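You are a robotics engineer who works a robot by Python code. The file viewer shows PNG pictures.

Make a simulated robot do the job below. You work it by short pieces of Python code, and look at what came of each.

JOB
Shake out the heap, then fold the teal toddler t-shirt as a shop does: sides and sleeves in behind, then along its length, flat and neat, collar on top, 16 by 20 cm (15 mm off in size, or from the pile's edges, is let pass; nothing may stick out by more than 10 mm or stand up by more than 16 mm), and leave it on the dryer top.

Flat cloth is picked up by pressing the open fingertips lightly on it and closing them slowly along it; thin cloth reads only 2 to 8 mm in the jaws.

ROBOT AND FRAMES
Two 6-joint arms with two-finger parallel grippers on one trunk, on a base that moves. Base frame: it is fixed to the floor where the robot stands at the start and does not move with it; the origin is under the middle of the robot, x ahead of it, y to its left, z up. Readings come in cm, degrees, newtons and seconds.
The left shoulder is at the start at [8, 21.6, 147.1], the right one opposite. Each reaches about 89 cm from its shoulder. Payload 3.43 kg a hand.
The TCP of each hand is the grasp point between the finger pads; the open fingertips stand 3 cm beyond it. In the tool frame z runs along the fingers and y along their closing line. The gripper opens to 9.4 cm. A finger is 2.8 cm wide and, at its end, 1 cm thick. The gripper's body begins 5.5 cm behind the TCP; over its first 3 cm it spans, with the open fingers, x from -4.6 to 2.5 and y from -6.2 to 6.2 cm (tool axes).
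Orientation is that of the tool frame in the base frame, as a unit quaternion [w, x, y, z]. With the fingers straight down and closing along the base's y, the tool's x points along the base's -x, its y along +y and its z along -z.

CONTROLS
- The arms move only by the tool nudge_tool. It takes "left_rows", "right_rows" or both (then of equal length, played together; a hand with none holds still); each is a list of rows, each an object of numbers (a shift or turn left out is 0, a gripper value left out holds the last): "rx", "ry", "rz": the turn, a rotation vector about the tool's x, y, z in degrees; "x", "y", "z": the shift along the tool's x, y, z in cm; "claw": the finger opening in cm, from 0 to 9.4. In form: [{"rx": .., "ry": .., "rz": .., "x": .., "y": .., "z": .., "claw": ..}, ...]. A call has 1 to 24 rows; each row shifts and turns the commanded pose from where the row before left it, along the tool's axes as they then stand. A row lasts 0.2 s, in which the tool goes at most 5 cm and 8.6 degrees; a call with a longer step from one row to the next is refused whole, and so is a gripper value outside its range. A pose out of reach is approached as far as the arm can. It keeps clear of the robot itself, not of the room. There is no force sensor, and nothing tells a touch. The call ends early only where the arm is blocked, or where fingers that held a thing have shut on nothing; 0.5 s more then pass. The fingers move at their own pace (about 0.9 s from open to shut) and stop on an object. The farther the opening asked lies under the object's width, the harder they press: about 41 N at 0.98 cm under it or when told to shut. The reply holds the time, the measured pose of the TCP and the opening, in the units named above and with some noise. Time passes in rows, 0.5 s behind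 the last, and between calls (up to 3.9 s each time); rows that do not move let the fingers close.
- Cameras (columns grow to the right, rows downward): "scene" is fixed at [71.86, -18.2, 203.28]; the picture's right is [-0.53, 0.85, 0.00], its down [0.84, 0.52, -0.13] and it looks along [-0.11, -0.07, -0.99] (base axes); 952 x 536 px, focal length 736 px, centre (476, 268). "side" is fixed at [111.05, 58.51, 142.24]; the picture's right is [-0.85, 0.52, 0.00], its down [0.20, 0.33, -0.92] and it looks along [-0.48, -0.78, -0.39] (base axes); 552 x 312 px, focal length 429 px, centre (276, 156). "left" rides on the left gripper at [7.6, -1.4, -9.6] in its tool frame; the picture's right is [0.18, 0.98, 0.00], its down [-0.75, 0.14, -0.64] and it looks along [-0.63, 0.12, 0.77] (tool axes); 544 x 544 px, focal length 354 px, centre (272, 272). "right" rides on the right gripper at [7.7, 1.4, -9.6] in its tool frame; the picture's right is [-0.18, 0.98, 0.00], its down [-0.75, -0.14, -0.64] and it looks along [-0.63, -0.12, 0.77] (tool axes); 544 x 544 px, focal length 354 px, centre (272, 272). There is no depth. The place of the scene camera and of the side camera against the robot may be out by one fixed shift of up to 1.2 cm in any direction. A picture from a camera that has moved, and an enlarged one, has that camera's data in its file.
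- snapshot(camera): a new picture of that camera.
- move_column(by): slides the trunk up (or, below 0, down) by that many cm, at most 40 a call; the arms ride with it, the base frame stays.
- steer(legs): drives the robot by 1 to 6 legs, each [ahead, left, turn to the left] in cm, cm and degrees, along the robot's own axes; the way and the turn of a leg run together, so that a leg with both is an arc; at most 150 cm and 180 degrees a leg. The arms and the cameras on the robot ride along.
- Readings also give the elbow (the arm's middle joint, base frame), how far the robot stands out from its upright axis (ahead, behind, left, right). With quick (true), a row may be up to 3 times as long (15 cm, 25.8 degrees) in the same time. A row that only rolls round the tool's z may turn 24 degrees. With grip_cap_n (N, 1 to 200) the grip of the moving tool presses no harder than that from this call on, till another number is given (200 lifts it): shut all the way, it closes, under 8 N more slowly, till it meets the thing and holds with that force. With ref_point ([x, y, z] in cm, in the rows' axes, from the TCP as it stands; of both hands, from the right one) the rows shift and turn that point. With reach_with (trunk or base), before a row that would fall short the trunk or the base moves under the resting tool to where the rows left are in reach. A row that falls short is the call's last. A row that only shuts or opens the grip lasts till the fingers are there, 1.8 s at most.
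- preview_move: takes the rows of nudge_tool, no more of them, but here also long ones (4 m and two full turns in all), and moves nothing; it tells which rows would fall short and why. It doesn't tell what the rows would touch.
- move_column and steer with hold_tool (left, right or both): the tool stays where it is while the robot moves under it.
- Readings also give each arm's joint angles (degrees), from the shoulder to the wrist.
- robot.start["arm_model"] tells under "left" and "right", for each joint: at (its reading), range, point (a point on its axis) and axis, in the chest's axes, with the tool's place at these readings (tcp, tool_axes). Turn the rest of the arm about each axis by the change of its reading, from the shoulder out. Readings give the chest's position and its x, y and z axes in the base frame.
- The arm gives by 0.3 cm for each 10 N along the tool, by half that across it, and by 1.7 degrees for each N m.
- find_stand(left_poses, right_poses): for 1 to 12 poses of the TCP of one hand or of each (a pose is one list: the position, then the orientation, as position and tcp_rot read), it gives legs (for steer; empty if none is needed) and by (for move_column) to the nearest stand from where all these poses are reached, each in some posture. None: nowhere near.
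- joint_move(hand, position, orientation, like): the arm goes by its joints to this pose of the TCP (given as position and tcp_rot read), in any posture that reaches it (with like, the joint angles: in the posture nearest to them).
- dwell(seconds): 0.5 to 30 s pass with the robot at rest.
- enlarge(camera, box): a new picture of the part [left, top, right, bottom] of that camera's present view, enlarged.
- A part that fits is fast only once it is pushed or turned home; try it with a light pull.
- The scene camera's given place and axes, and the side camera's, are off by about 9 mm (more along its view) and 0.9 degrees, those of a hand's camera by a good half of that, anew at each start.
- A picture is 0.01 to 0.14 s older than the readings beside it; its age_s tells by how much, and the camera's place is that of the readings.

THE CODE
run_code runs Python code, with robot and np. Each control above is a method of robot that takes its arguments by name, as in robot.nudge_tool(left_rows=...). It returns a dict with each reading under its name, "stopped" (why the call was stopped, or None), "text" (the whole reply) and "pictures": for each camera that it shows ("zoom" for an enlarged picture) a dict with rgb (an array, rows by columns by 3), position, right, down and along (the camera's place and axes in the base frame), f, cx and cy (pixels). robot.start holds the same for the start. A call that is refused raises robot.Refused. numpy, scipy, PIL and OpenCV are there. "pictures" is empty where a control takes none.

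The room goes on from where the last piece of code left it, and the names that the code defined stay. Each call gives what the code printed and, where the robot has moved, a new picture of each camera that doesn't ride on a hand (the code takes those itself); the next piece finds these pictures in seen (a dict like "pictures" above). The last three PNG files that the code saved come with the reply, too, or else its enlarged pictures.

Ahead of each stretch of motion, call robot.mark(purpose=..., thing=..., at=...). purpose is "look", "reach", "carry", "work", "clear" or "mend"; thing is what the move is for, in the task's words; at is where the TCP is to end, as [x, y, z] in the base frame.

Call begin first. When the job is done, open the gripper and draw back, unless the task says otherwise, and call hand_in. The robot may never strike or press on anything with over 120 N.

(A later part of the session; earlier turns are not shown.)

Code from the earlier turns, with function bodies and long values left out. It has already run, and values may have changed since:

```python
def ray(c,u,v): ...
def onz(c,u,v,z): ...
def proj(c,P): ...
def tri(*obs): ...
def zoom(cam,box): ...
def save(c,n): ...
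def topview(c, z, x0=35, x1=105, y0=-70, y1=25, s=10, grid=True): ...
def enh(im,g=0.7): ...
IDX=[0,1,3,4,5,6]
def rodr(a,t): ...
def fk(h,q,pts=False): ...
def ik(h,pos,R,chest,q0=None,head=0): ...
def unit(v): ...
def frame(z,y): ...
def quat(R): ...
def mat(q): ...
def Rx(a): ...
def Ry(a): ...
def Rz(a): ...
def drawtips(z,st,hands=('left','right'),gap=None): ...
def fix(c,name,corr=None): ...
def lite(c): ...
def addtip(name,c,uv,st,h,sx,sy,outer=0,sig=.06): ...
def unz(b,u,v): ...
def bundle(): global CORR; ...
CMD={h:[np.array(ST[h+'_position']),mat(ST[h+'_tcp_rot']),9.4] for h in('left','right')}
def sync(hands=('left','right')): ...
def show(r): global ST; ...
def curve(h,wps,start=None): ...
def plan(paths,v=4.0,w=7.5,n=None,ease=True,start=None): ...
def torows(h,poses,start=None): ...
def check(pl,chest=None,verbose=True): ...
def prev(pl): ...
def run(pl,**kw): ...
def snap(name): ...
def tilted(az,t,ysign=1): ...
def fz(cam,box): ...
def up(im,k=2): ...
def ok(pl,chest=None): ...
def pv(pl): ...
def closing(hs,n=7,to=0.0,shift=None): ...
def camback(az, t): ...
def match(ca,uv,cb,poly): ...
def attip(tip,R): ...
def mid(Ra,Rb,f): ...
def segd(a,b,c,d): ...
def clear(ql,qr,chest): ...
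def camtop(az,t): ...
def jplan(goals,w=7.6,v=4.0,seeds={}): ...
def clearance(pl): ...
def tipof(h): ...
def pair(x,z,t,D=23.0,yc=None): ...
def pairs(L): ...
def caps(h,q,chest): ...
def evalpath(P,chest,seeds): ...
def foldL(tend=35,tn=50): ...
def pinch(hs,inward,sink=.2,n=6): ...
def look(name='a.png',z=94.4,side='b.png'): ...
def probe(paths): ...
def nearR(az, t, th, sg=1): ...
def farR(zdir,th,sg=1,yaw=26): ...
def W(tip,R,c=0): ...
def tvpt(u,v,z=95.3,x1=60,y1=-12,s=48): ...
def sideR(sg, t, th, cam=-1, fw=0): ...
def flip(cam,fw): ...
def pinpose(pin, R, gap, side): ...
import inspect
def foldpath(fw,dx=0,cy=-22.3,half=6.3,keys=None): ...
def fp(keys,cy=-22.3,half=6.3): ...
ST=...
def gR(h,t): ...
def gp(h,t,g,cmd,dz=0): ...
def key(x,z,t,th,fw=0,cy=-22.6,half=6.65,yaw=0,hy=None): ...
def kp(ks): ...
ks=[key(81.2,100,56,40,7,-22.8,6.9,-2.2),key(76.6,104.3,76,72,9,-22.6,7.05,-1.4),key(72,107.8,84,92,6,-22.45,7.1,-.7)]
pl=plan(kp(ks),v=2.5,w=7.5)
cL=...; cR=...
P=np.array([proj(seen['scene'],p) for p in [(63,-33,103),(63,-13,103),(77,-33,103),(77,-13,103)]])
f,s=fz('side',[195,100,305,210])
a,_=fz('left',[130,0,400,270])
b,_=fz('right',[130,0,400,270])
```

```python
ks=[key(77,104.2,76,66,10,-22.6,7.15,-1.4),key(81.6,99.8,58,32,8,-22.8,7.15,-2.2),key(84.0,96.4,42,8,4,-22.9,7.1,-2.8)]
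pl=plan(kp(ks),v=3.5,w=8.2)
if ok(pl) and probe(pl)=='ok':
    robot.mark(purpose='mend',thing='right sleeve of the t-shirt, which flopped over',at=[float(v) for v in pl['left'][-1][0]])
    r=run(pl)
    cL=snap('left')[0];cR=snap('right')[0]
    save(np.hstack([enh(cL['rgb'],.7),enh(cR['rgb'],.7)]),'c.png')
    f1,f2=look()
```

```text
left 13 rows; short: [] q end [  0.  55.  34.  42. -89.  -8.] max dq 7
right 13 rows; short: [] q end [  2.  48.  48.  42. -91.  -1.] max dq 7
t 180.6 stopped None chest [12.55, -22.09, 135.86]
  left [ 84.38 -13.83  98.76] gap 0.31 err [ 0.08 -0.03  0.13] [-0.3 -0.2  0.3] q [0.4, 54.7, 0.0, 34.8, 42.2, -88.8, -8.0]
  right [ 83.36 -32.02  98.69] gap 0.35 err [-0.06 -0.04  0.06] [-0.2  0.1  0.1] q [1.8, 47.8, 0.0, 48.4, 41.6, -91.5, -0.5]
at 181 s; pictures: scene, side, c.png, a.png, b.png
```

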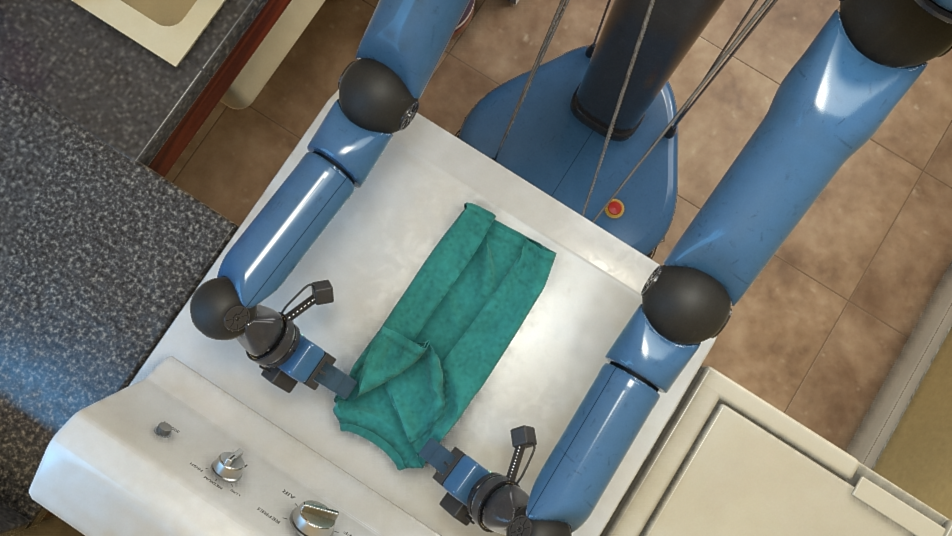

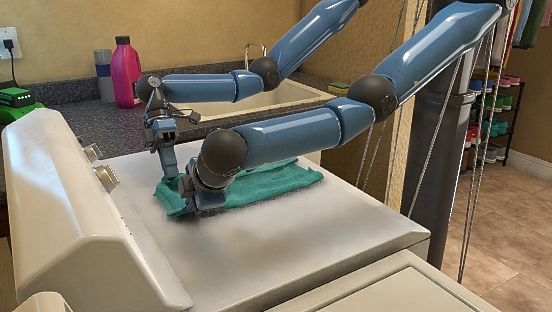

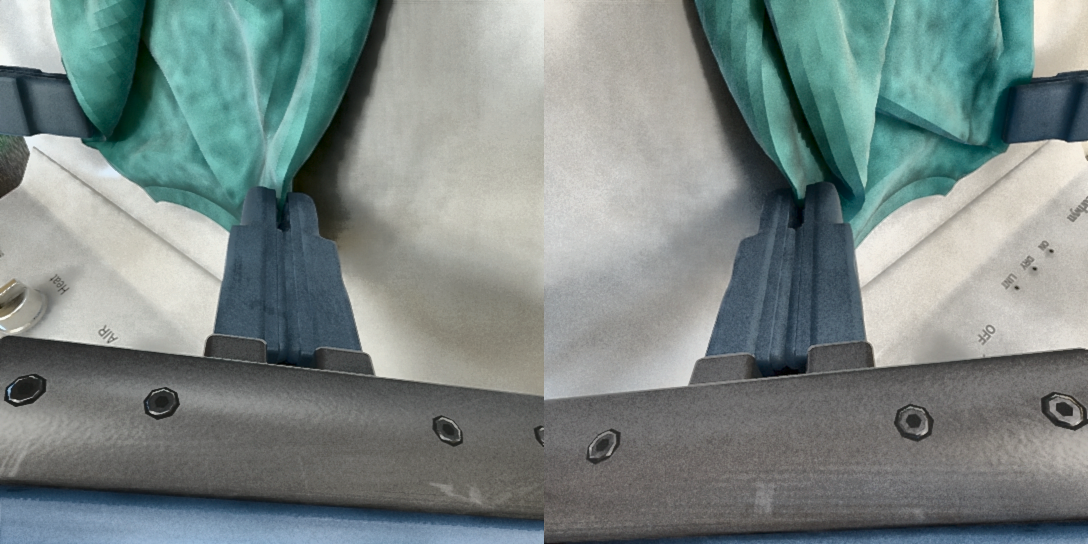

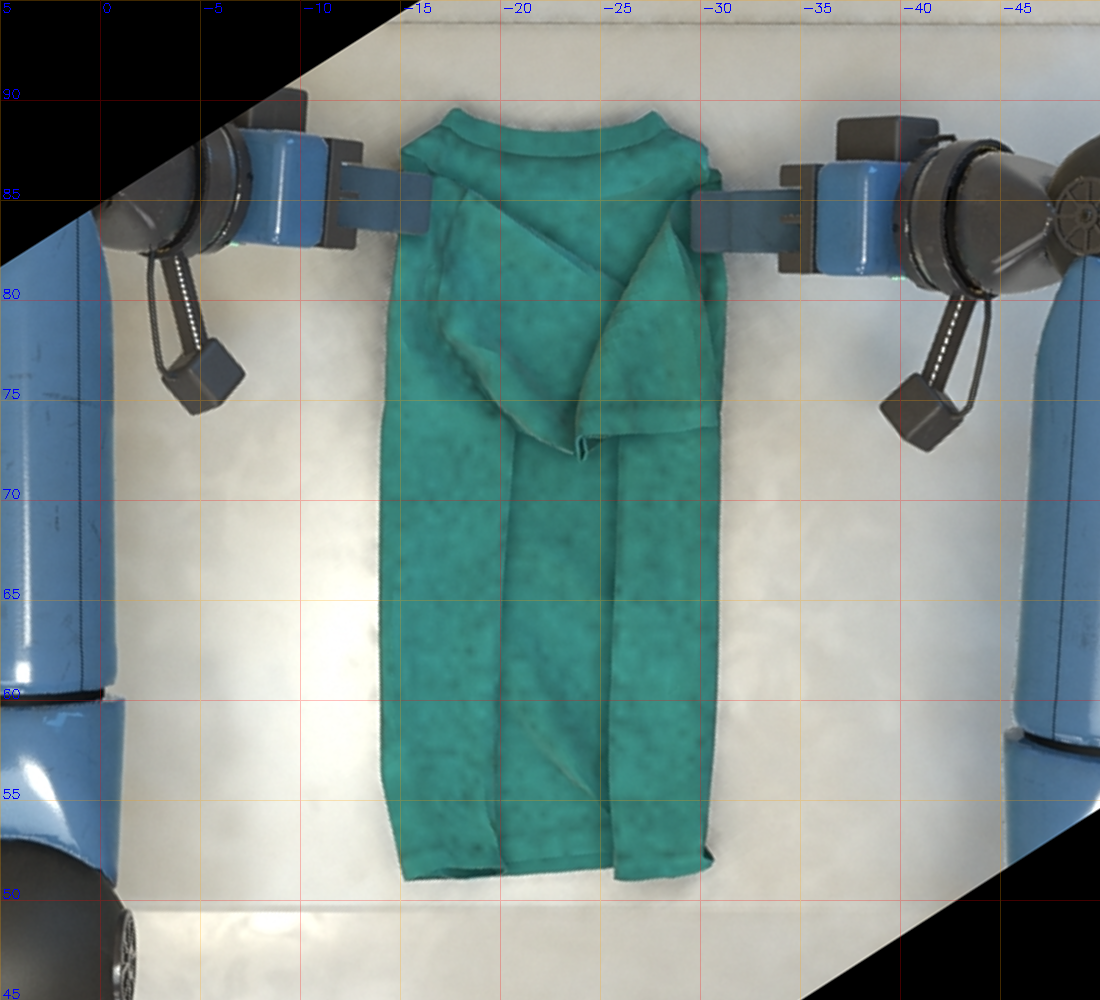

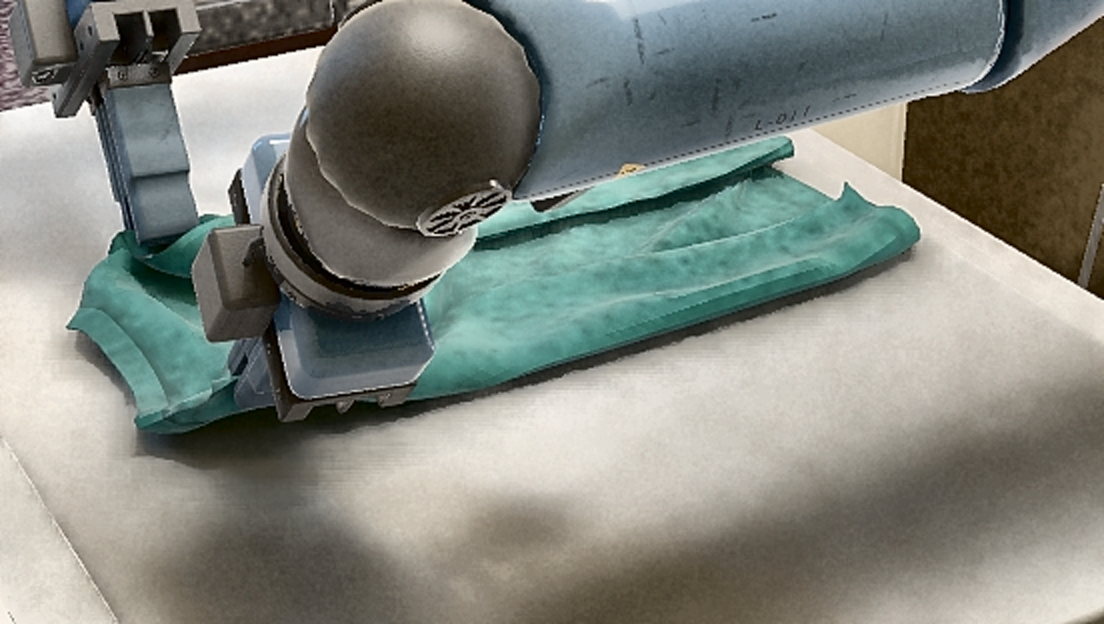

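```python
P=np.array([proj(seen['scene'],p) for p in [(70,-33,96),(70,-13,96),(90,-33,96),(90,-13,96)]])
b=[int(P[:,0].min()),int(P[:,1].min()),int(P[:,0].max()),int(P[:,1].max())]
f,s=fz('scene',b);FS=dict(f);f['rgb']=enh(f['rgb'],.7);save(topview(f,96,x0=70,x1=90,y0=-33,y1=-13,s=50),'a.png')
save(up(enh(cL['rgb'],.7)),'b.png');save(up(enh(cR['rgb'],.7)),'c.png')
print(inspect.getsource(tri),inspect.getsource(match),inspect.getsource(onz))
for c in (cL,cR): print(np.round(c['position'],1))
```

```text
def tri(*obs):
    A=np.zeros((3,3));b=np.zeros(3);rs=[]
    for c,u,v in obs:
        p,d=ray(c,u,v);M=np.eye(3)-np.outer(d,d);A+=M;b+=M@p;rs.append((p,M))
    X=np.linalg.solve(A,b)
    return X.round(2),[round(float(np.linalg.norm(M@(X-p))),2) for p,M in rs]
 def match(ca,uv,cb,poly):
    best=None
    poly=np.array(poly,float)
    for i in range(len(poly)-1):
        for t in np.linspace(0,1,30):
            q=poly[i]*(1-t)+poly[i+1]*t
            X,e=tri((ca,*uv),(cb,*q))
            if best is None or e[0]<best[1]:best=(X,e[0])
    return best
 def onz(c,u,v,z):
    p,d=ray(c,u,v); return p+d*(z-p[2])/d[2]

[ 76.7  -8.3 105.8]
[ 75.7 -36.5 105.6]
at 181 s; pictures: a.png, b.png, c.png
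```

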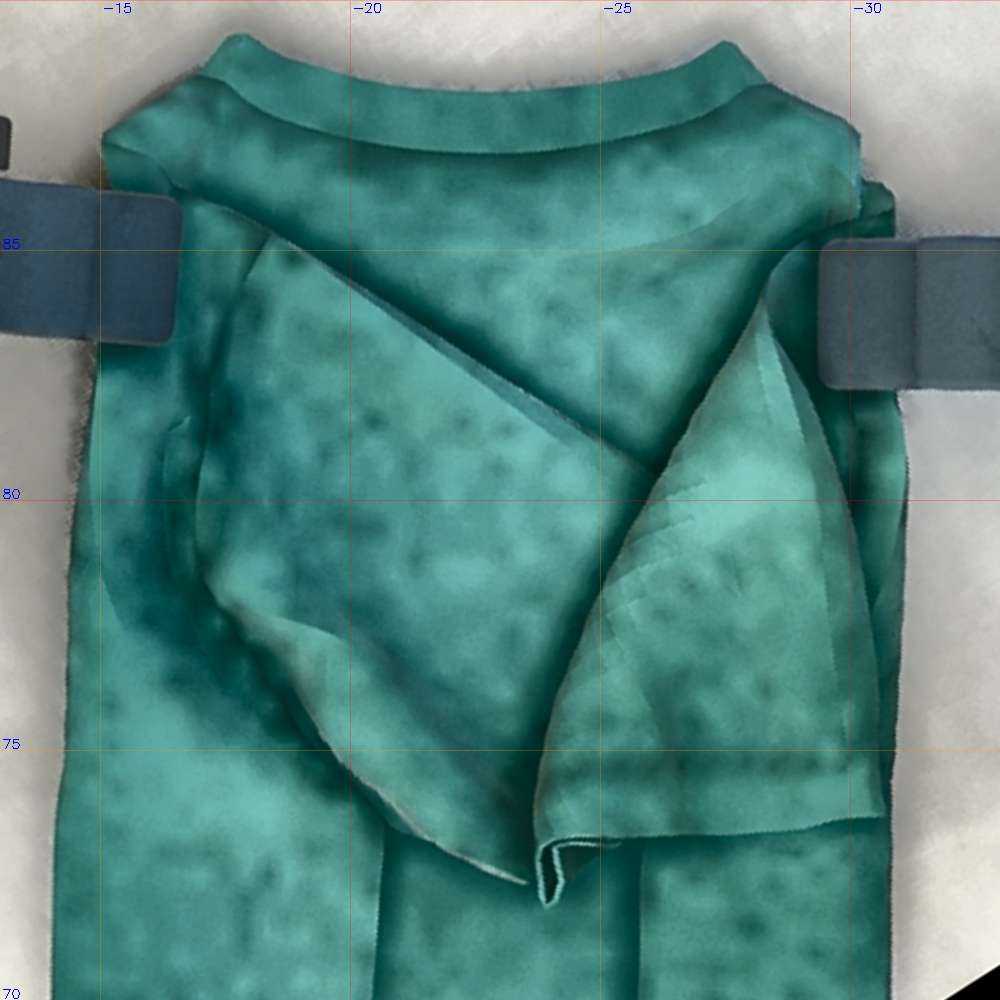

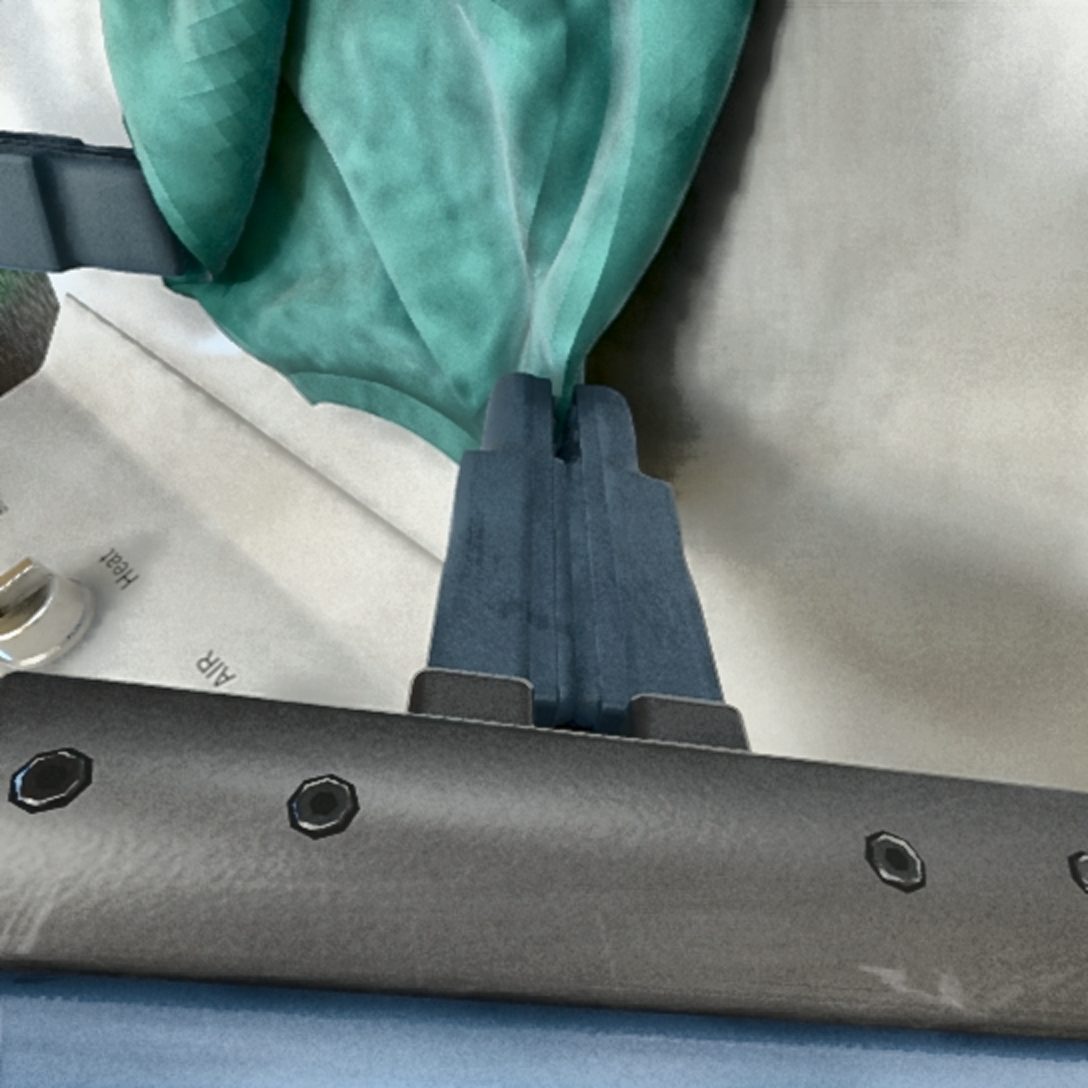

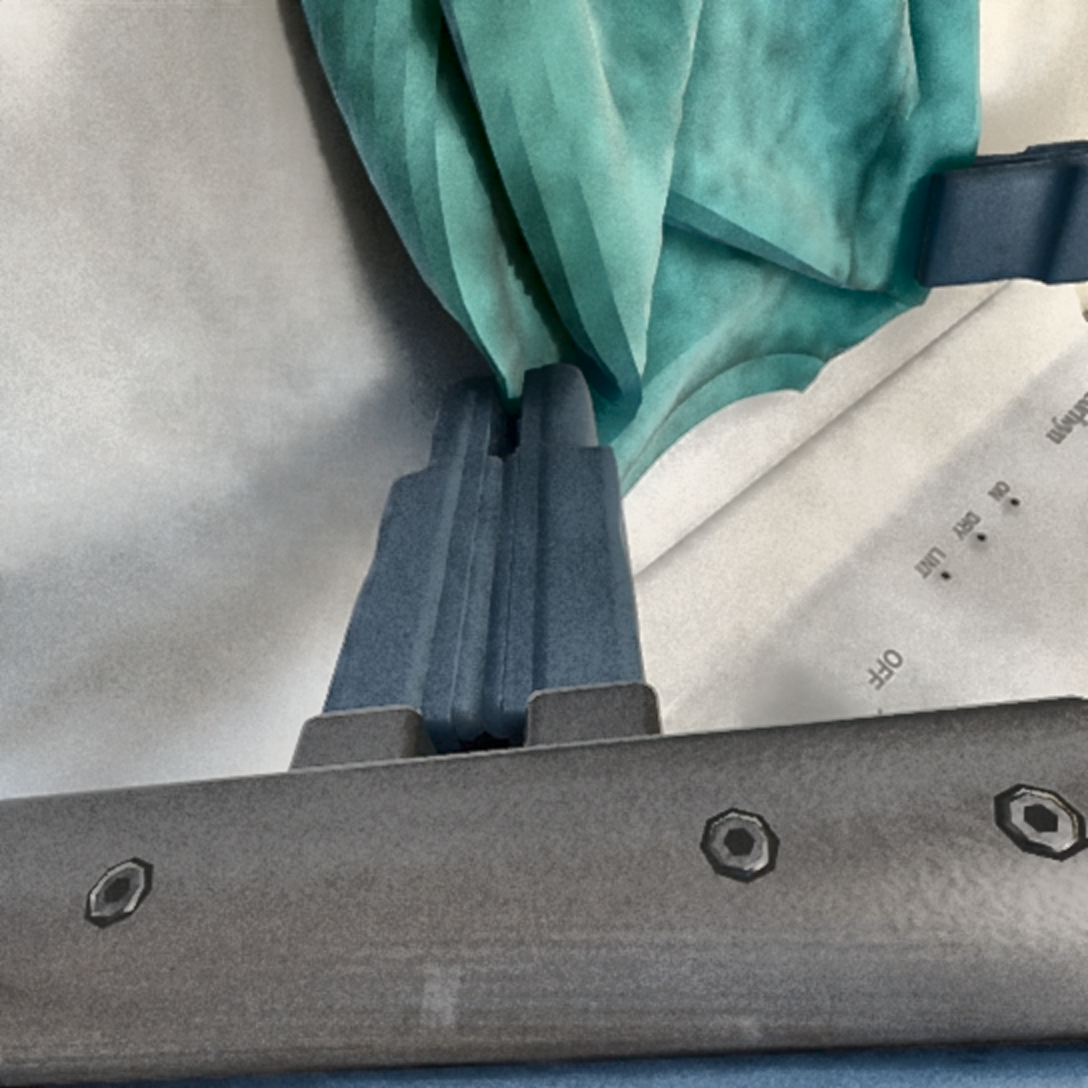

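```python
# heights along the triangle's free edge: scene outline vs right camera outline
def tv2w(u,v,z=96): return np.array([90-v/50,-13-u/50,z])
for (u,v) in [(440,2),(470,100),(505,190),(545,285),(585,360)]:
    poly=[proj(FS,tv2w(*q)) for q in [(772,330),(812,410),(850,505),(868,620),(880,720),(884,815)]]
    print('edge',match(cR,(u/2,v/2),FS,poly))
for (u,v) in [(300,2),(345,125),(400,245),(450,320)]:
    poly=[proj(FS,tv2w(*q)) for q in [(900,390),(908,470),(900,620),(893,780),(885,1000)]]
    print('fold',match(cR,(u/2,v/2),FS,poly))
def brR(t,fwd): return Ry(-fwd)@Rz(-30)@sideR(1,t,0)
for t,fwd in [(20,0),(20,10),(25,15),(15,10)]:
    R=brR(t,fwd);out=[]
    for tip in ([74,-32.8,98.5],[74,-32.8,95.6],[81.3,-19.8,96.4]):
        p=W(tip,R)[0];q,e=ik('left',p,R,np.array(ST['chest position']),np.array(ST['left_joint angles'])[IDX])
        k=key(84,96.2,60,5,4,-22.9,7.1,-2.8)['right'];qr,_=ik('right',k[0],k[1],np.array(ST['chest position']),np.array(ST['right_joint angles'])[IDX])
        out.append((q.round(0).tolist(),round(e,2),round(float(clear(q,qr,np.array(ST['chest position']))),1)))
    print(t,fwd,R[:,2].round(2),out)
```

```text
edge (array([ 76.87, -30.37,  96.6 ]), 0.02)
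edge (array([ 77.94, -30.21,  96.66]), 0.02)
edge (array([ 79.11, -30.  ,  96.85]), 0.02)
edge (array([ 80.67, -29.55,  96.93]), 0.0)
edge (array([ 82.42, -28.78,  96.86]), 0.01)
fold (array([ 76.77, -31.15,  94.49]), 0.03)
fold (array([ 78.18, -31.17,  94.83]), 0.01)
fold (array([ 79.72, -31.18,  95.55]), 0.02)
fold (array([ 80.78, -31.09,  96.36]), 0.01)
20 0 [-0.17 -0.3  -0.94] [([-24.0, 53.0, 51.0, 21.0, -105.0, -1.0], 0.0, 3.6), ([-24.0, 52.0, 47.0, 20.0, -100.0, -3.0], 0.0, 2.8), ([-11.0, 65.0, 21.0, 19.0, -93.0, -19.0], 0.0, 7.6)]
20 10 [-0.01 -0.3  -0.96] [([-25.0, 45.0, 66.0, 16.0, -103.0, -1.0], 0.0, 5.1), ([-25.0, 44.0, 63.0, 16.0, -99.0, -3.0], 0.0, 4.0), ([-11.0, 50.0, 52.0, 17.0, -99.0, -17.0], 0.0, 7.6)]
25 15 [ 0.03 -0.37 -0.93] [([-24.0, 42.0, 70.0, 19.0, -101.0, -3.0], 0.0, 5.3), ([-24.0, 41.0, 68.0, 19.0, -97.0, -4.0], 0.0, 4.8), ([-10.0, 48.0, 56.0, 21.0, -98.0, -19.0], 0.0, 7.7)]
15 10 [ 0.04 -0.22 -0.97] [([-27.0, 45.0, 67.0, 11.0, -104.0, -1.0], 0.0, 5.1), ([-27.0, 44.0, 64.0, 11.0, -100.0, -1.0], 0.0, 3.2), ([-13.0, 49.0, 56.0, 12.0, -99.0, -15.0], 0.0, 7.5)]
at 181 s; pictures: none, as the robot has not moved
```

```python
RB=brR(22,13)
Rl=Rz(-2.8)@sideR(1,40,3,-1,3);tl=np.array([84.5,-15.6,95.45])
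kr0=CMD['right'];tr=tipof('right');print(tr)
Rr1=Rz(-2.8)@sideR(-1,58,5,-1,4);kr1=W(tr+[0.1,0,-.3],Rr1,0)
A={'left':[W(tl+[0,0,.3],Rl,0),W(tl,Rl,1.0),W(tl,Rl,2.0),W(tl,Rl,2.0)],'right':[tuple(kr0)]*4}
paths={'left':[W(tl-2.6*Rl[:,2],Rl,2.0),W([81.5,-18,101],mid(Rl,RB,.4),1.2),W([76.5,-28,101],mid(Rl,RB,.9),.4),W([74.2,-32.8,98.6],RB,.4)],
       'right':[tuple(kr0),W(tr+[.05,0,-.15],mid(kr0[1],Rr1,.6),0),kr1,kr1]}
B=plan(paths,v=3.6,w=7,start={h:A[h][-1] for h in A})
pl={h:A[h]+B[h] for h in A}
print(clearance(pl))
if ok(pl) and probe(pl)=='ok' and min(clearance(pl))>2:
    robot.mark(purpose='mend',thing='right sleeve of the t-shirt, which flopped over',at=[float(v) for v in pl['left'][-1][0]])
    r=run(pl)
    cL=snap('left')[0];save(up(enh(cL['rgb'],.7)),'c.png')
    f1,f2=look()
```

```text
[ 83.65316663 -29.99152358  96.4       ]
[11.7, 11.8, 11.8, 11.8, 13.2, 12.8, 11.0, 9.0, 7.1, 5.7, 5.4, 5.1, 5.2]
left 13 rows; short: [] q end [ -25.   44.   69.   17. -102.   -2.] max dq 11
right 13 rows; short: [] q end [  6.  49.  36.  58. -86. -10.] max dq 5
t 184.3 stopped None chest [12.56, -22.06, 135.86]
  left [ 74.27 -31.88 101.63] gap 0.39 err [ 0.15 -0.05  0.19] [-0.2 -0.2  0.4] q [-24.9, 43.8, 0.0, 68.7, 16.8, -102.0, -1.8]
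  right [ 83.46 -32.58  97.74] gap 0.35 err [ 0.01 -0.06  0.05] [-0.2  0.1 -0.2] q [5.8, 48.7, 0.0, 37.1, 57.9, -86.6, -9.3]
at 184 s; pictures: scene, side, c.png, a.png, b.png
```

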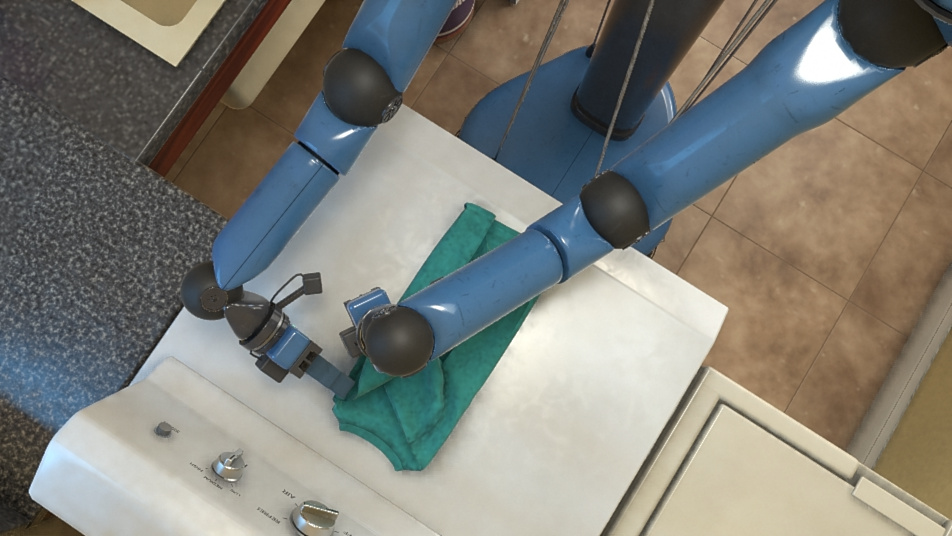

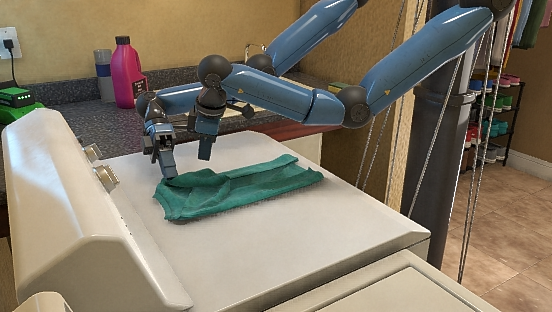

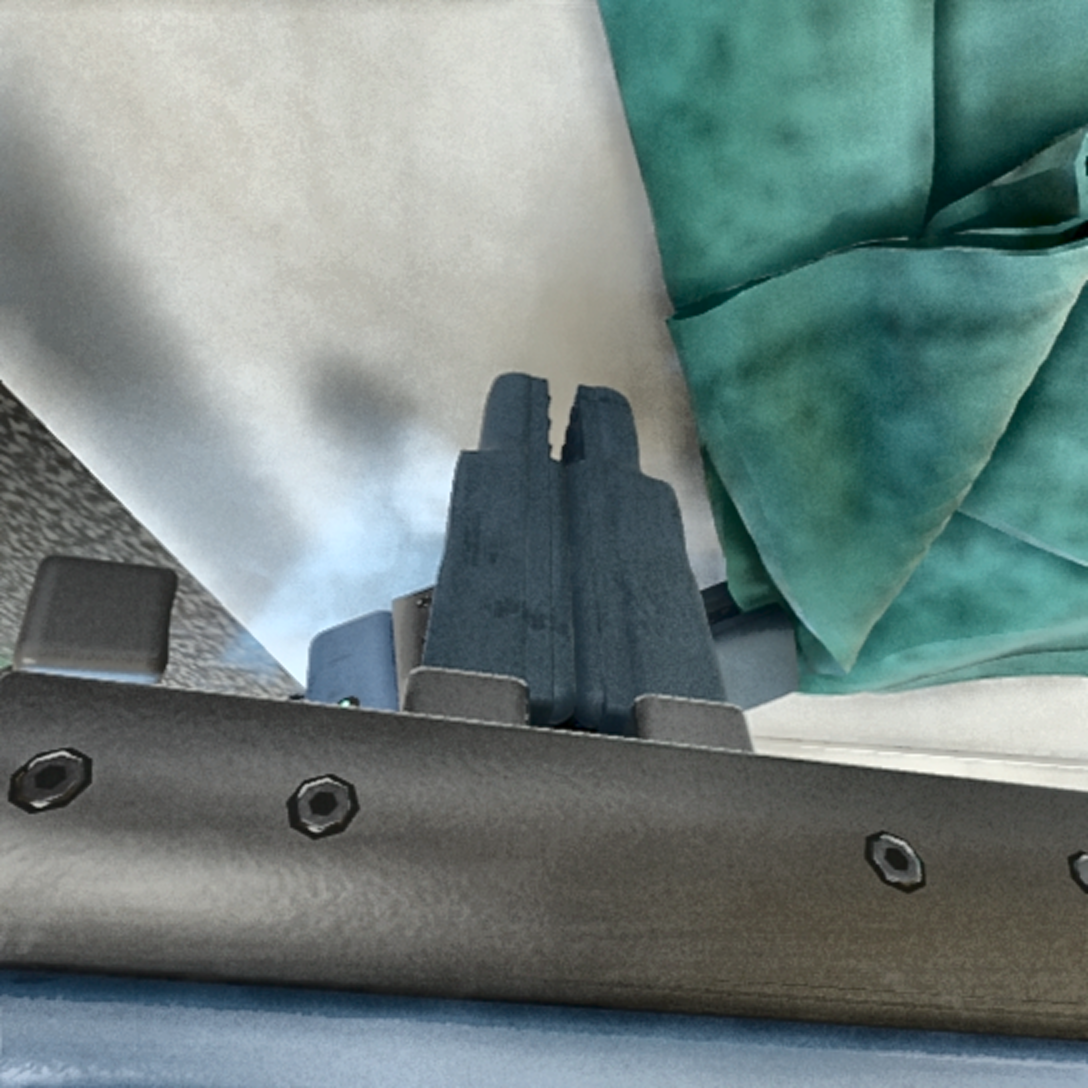

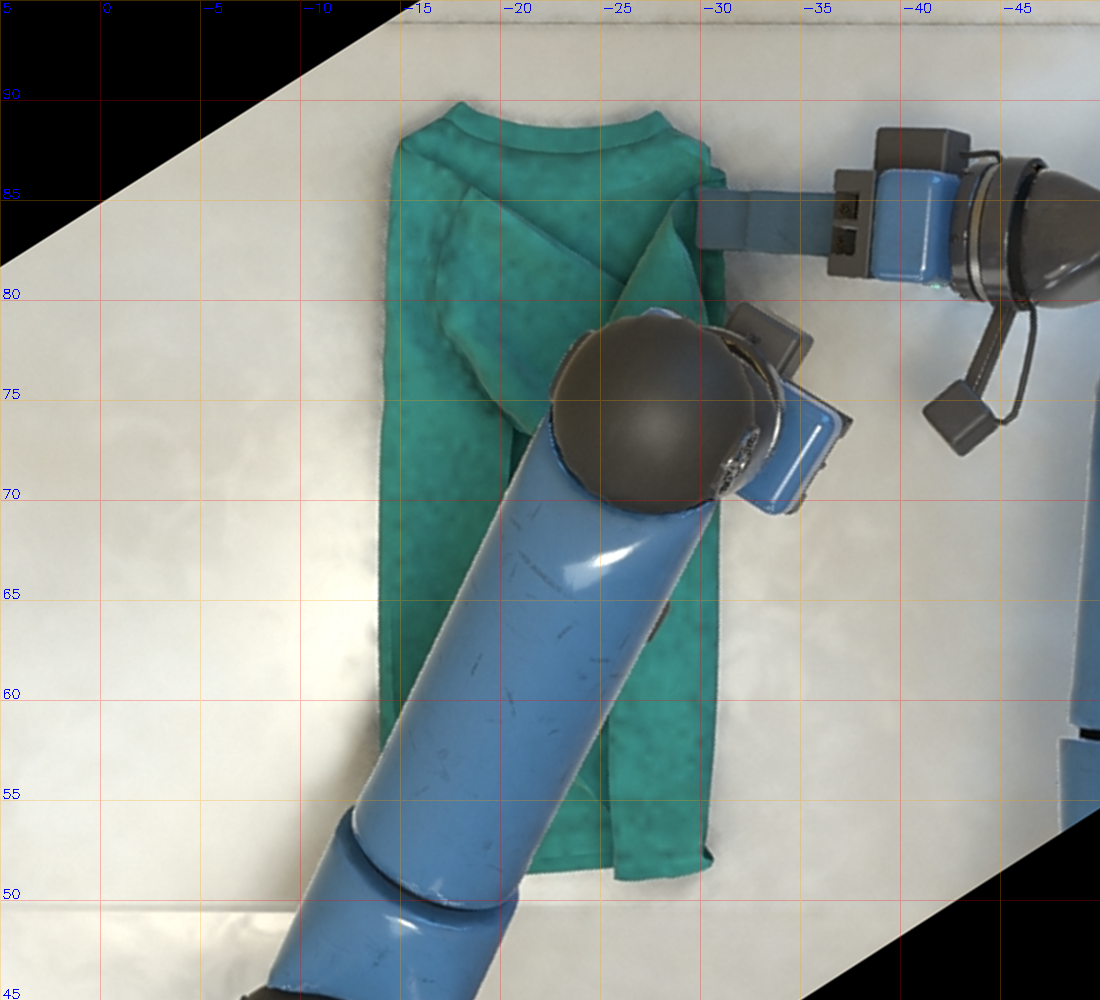

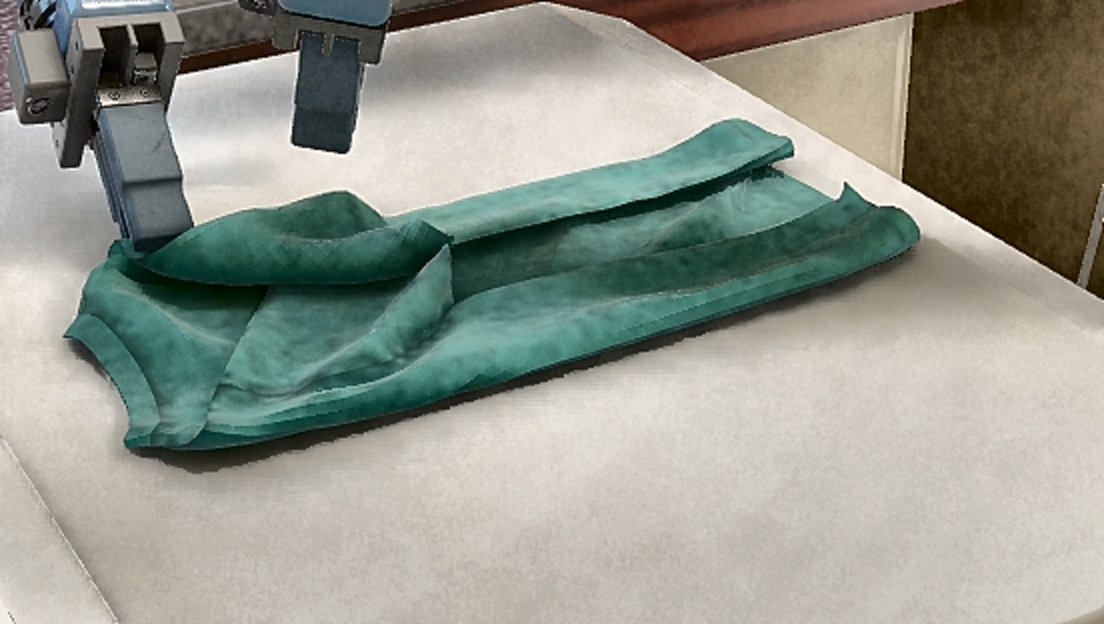

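```python
print('tip',tri((cL,667/2,320/2),(FS,*proj(FS,tv2w(884,815)))))
pe=[proj(FS,tv2w(*q)) for q in [(772,330),(812,410),(850,505),(868,620),(880,720),(884,815)]]
for q in [(690,390),(703,445),(730,510),(780,600)]: print('edge',match(cL,(q[0]/2,q[1]/2),FS,pe))
pc=[proj(FS,tv2w(*q)) for q in [(884,815),(760,828),(650,835),(550,842)]]
for q in [(760,282),(850,250),(960,250),(1070,250)]: print('cuff',match(cL,(q[0]/2,q[1]/2),FS,pc))
pf=[proj(FS,tv2w(*q)) for q in [(642,850),(636,1000),(630,1200)]]
for q in [(932,200),(936,100)]: print('flap inner',match(cL,(q[0]/2,q[1]/2),FS,pf))
# left sleeve ridge from side camera
pr=[proj(FS,tv2w(*q)) for q in [(215,590),(290,680),(340,770),(400,830),(470,865),(528,882)]]
for q in [(447,243),(425,272),(390,305),(370,335)]: print('ridge',match(f2,(q[0]/2,q[1]/2),FS,pr))
ph=[proj(FS,tv2w(*q)) for q in [(765,295),(670,460),(600,590),(555,700),(535,820),(548,905)]]
for q in [(455,238),(420,221),(380,228),(330,262),(270,283),(200,280)]: print('hinge',match(f2,(q[0]/2,q[1]/2),FS,ph))
```

```text
tip (array([ 73.66, -30.79,  95.99]), [0.11, 0.11])
edge (array([ 74.72, -30.52,  96.97]), 0.0)
edge (array([ 75.74, -30.4 ,  97.49]), 0.01)
edge (array([ 77.43, -30.17,  97.68]), 0.0)
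edge (array([ 80.34, -29.56,  97.8 ]), 0.0)
cuff (array([ 73.54, -29.11,  95.35]), 0.02)
cuff (array([ 73.4 , -27.45,  95.14]), 0.0)
cuff (array([ 73.28, -25.76,  96.3 ]), 0.01)
cuff (array([ 73.18, -24.41,  97.2 ]), 0.01)
flap inner (array([ 73.04, -26.01,  94.62]), 0.07)
flap inner (array([ 71.66, -25.95,  93.89]), 0.0)
ridge (array([ 73.77, -20.53,  97.94]), 0.0)
ridge (array([ 75.53, -19.22,  97.52]), 0.01)
ridge (array([ 78.1 , -17.3 ,  97.47]), 0.0)
ridge (array([ 78.58, -17.47,  96.08]), 0.42)
hinge (array([ 71.84, -23.91,  96.27]), 0.07)
hinge (array([ 73.64, -23.61,  97.74]), 0.0)
hinge (array([ 75.51, -23.92,  97.73]), 0.01)
hinge (array([ 77.72, -24.79,  96.21]), 0.02)
hinge (array([ 80.16, -26.08,  95.23]), 0.02)
hinge (array([ 82.92, -27.64,  95.46]), 0.02)
at 184 s; pictures: none, as the robot has not moved
```

```python
RE=Rz(-15)@sideR(1,14,0)
wps=[W([74.3,-32.9,96.5],RB,.4),W([75.2,-31,96.0],RB,.4),W([78,-25.7,96.2],RB,.4),W([80.7,-20.7,96.15],RB,.4),W([82,-18.2,96.7],mid(RB,RE,.25),.4),W([83.2,-16.2,99.3],mid(RB,RE,.8),.4)]
pl=plan({'left':wps},v=2.2,w=7)
print(clearance(pl))
if ok(pl) and probe(pl)=='ok' and min(clearance(pl))>2:
    robot.mark(purpose='mend',thing='right sleeve of the t-shirt, brushed flat',at=[float(v) for v in pl['left'][-1][0]])
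    r=run(pl)
    cL=snap('left')[0];cR=snap('right')[0];save(np.hstack([enh(cL['rgb'],.7),enh(cR['rgb'],.7)]),'c.png')
    f1,f2=look()
```

```text
[4.7, 4.6, 4.2, 3.7, 3.7, 4.3, 5.3, 6.5, 8.1, 9.5, 10.8, 11.4]
left 12 rows; short: [] q end [  -9.   57.   44.   15. -101.   -7.] max dq 5
t 187.0 stopped None chest [12.57, -22.08, 135.86]
  left [ 83.39 -15.43 102.44] gap 0.39 err [0.06 0.02 0.24] [-0.3 -0.1  0.2] q [-8.7, 57.4, 0.0, 44.2, 15.3, -101.3, -6.5]
  right [ 83.46 -32.6   97.73] gap 0.35 err [ 0.01 -0.08  0.04] [-0.2  0.  -0.4] q [5.8, 48.7, 0.0, 37.1, 57.8, -86.6, -9.3]
at 187 s; pictures: scene, side, c.png, a.png, b.png
```

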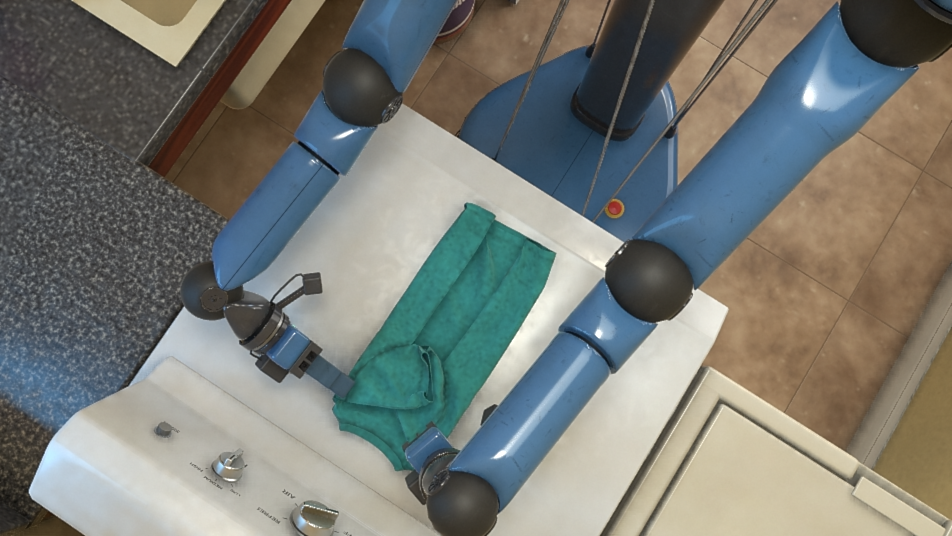

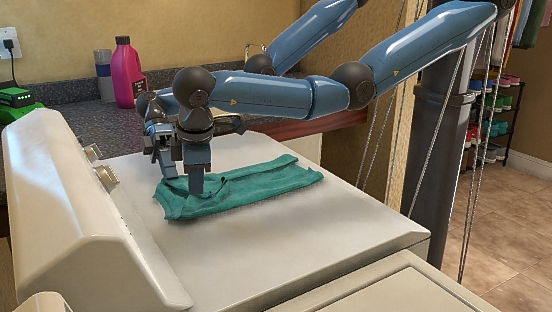

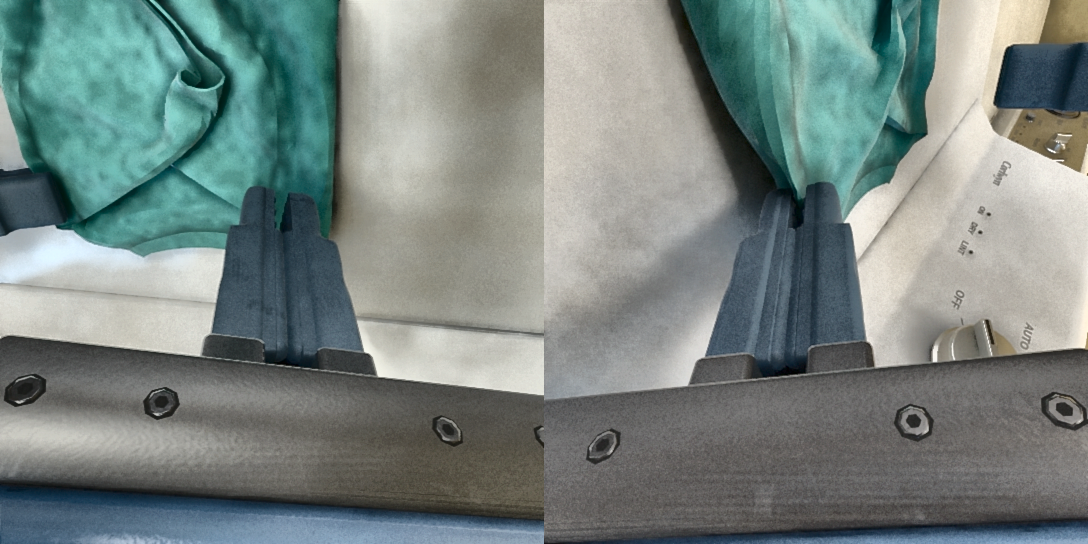

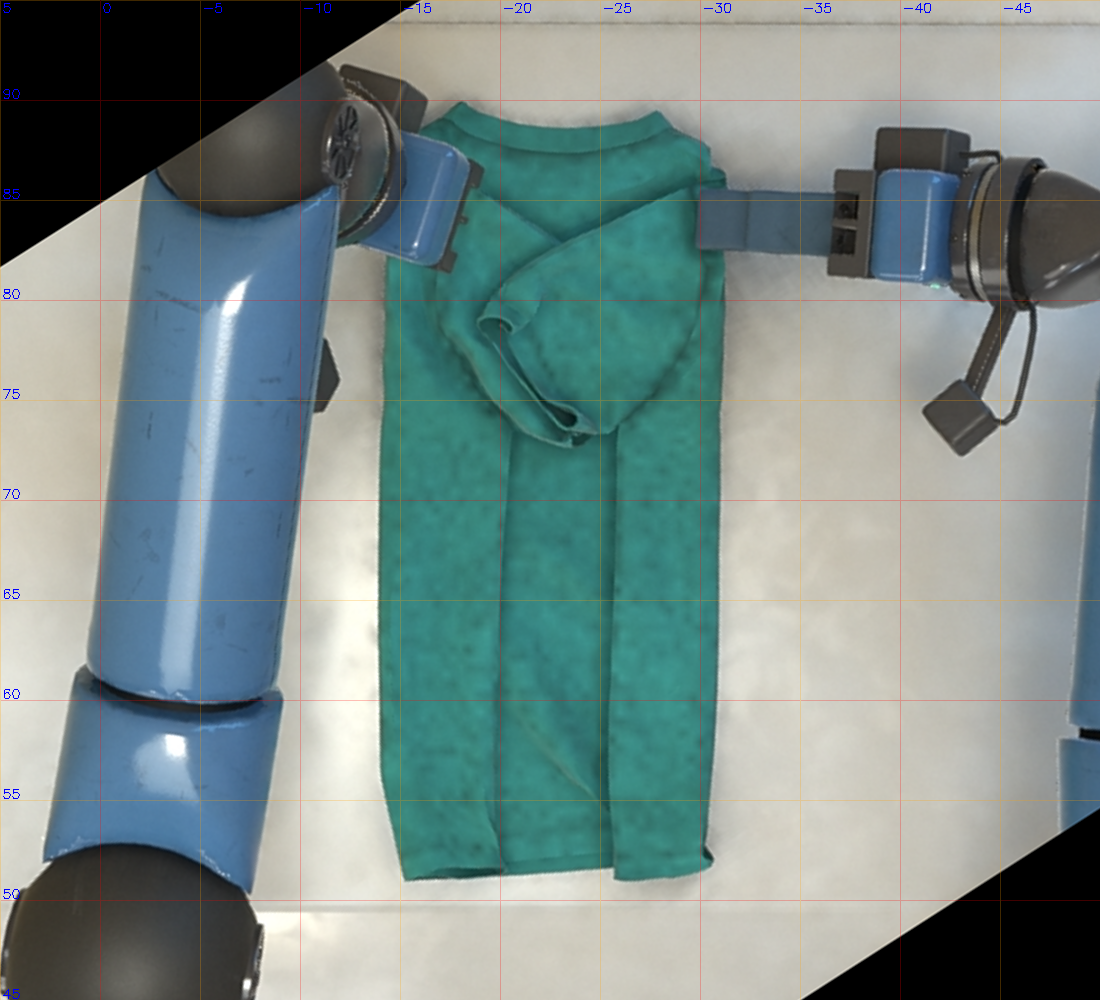

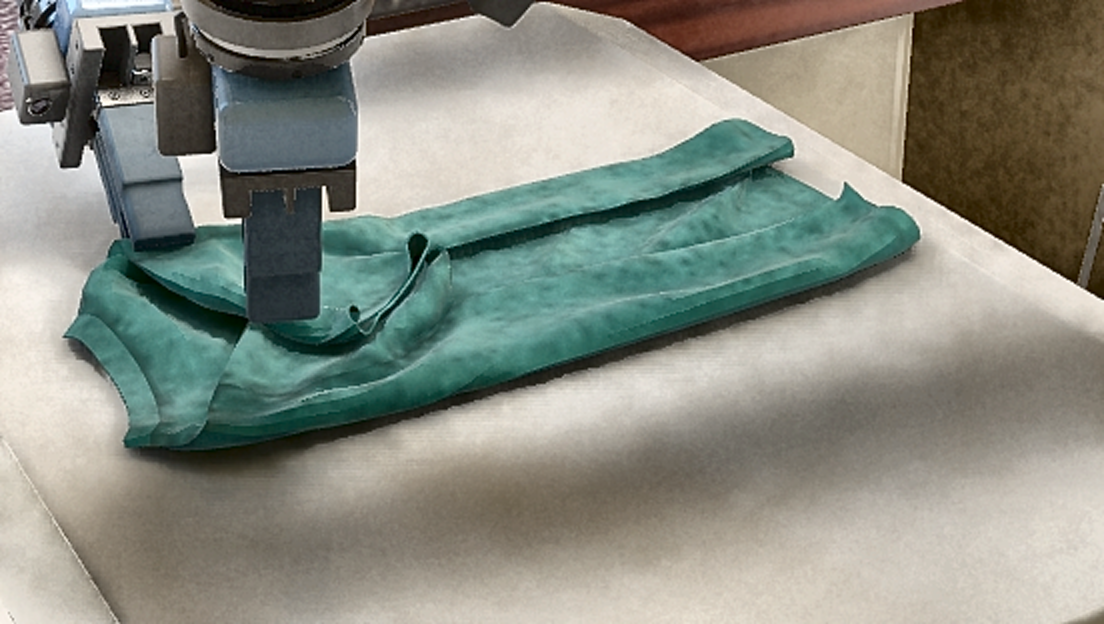

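```python
P=np.array([proj(seen['scene'],p) for p in [(70,-33,96),(70,-13,96),(90,-33,96),(90,-13,96)]])
b=[int(P[:,0].min()),int(P[:,1].min()),int(P[:,0].max()),int(P[:,1].max())]
f,s=fz('scene',b);FS=dict(f);f['rgb']=enh(f['rgb'],.7);save(topview(f,96,x0=70,x1=90,y0=-33,y1=-13,s=50),'a.png')
FD,s=fz('side',[160,168,252,222]);save(up(enh(FD['rgb'],.7)),'b.png');print(FD['rgb'].shape)
save(up(enh(cL['rgb'],.7)),'c.png')
```

```text
(312, 552, 3)
at 187 s; pictures: a.png, b.png, c.png
```

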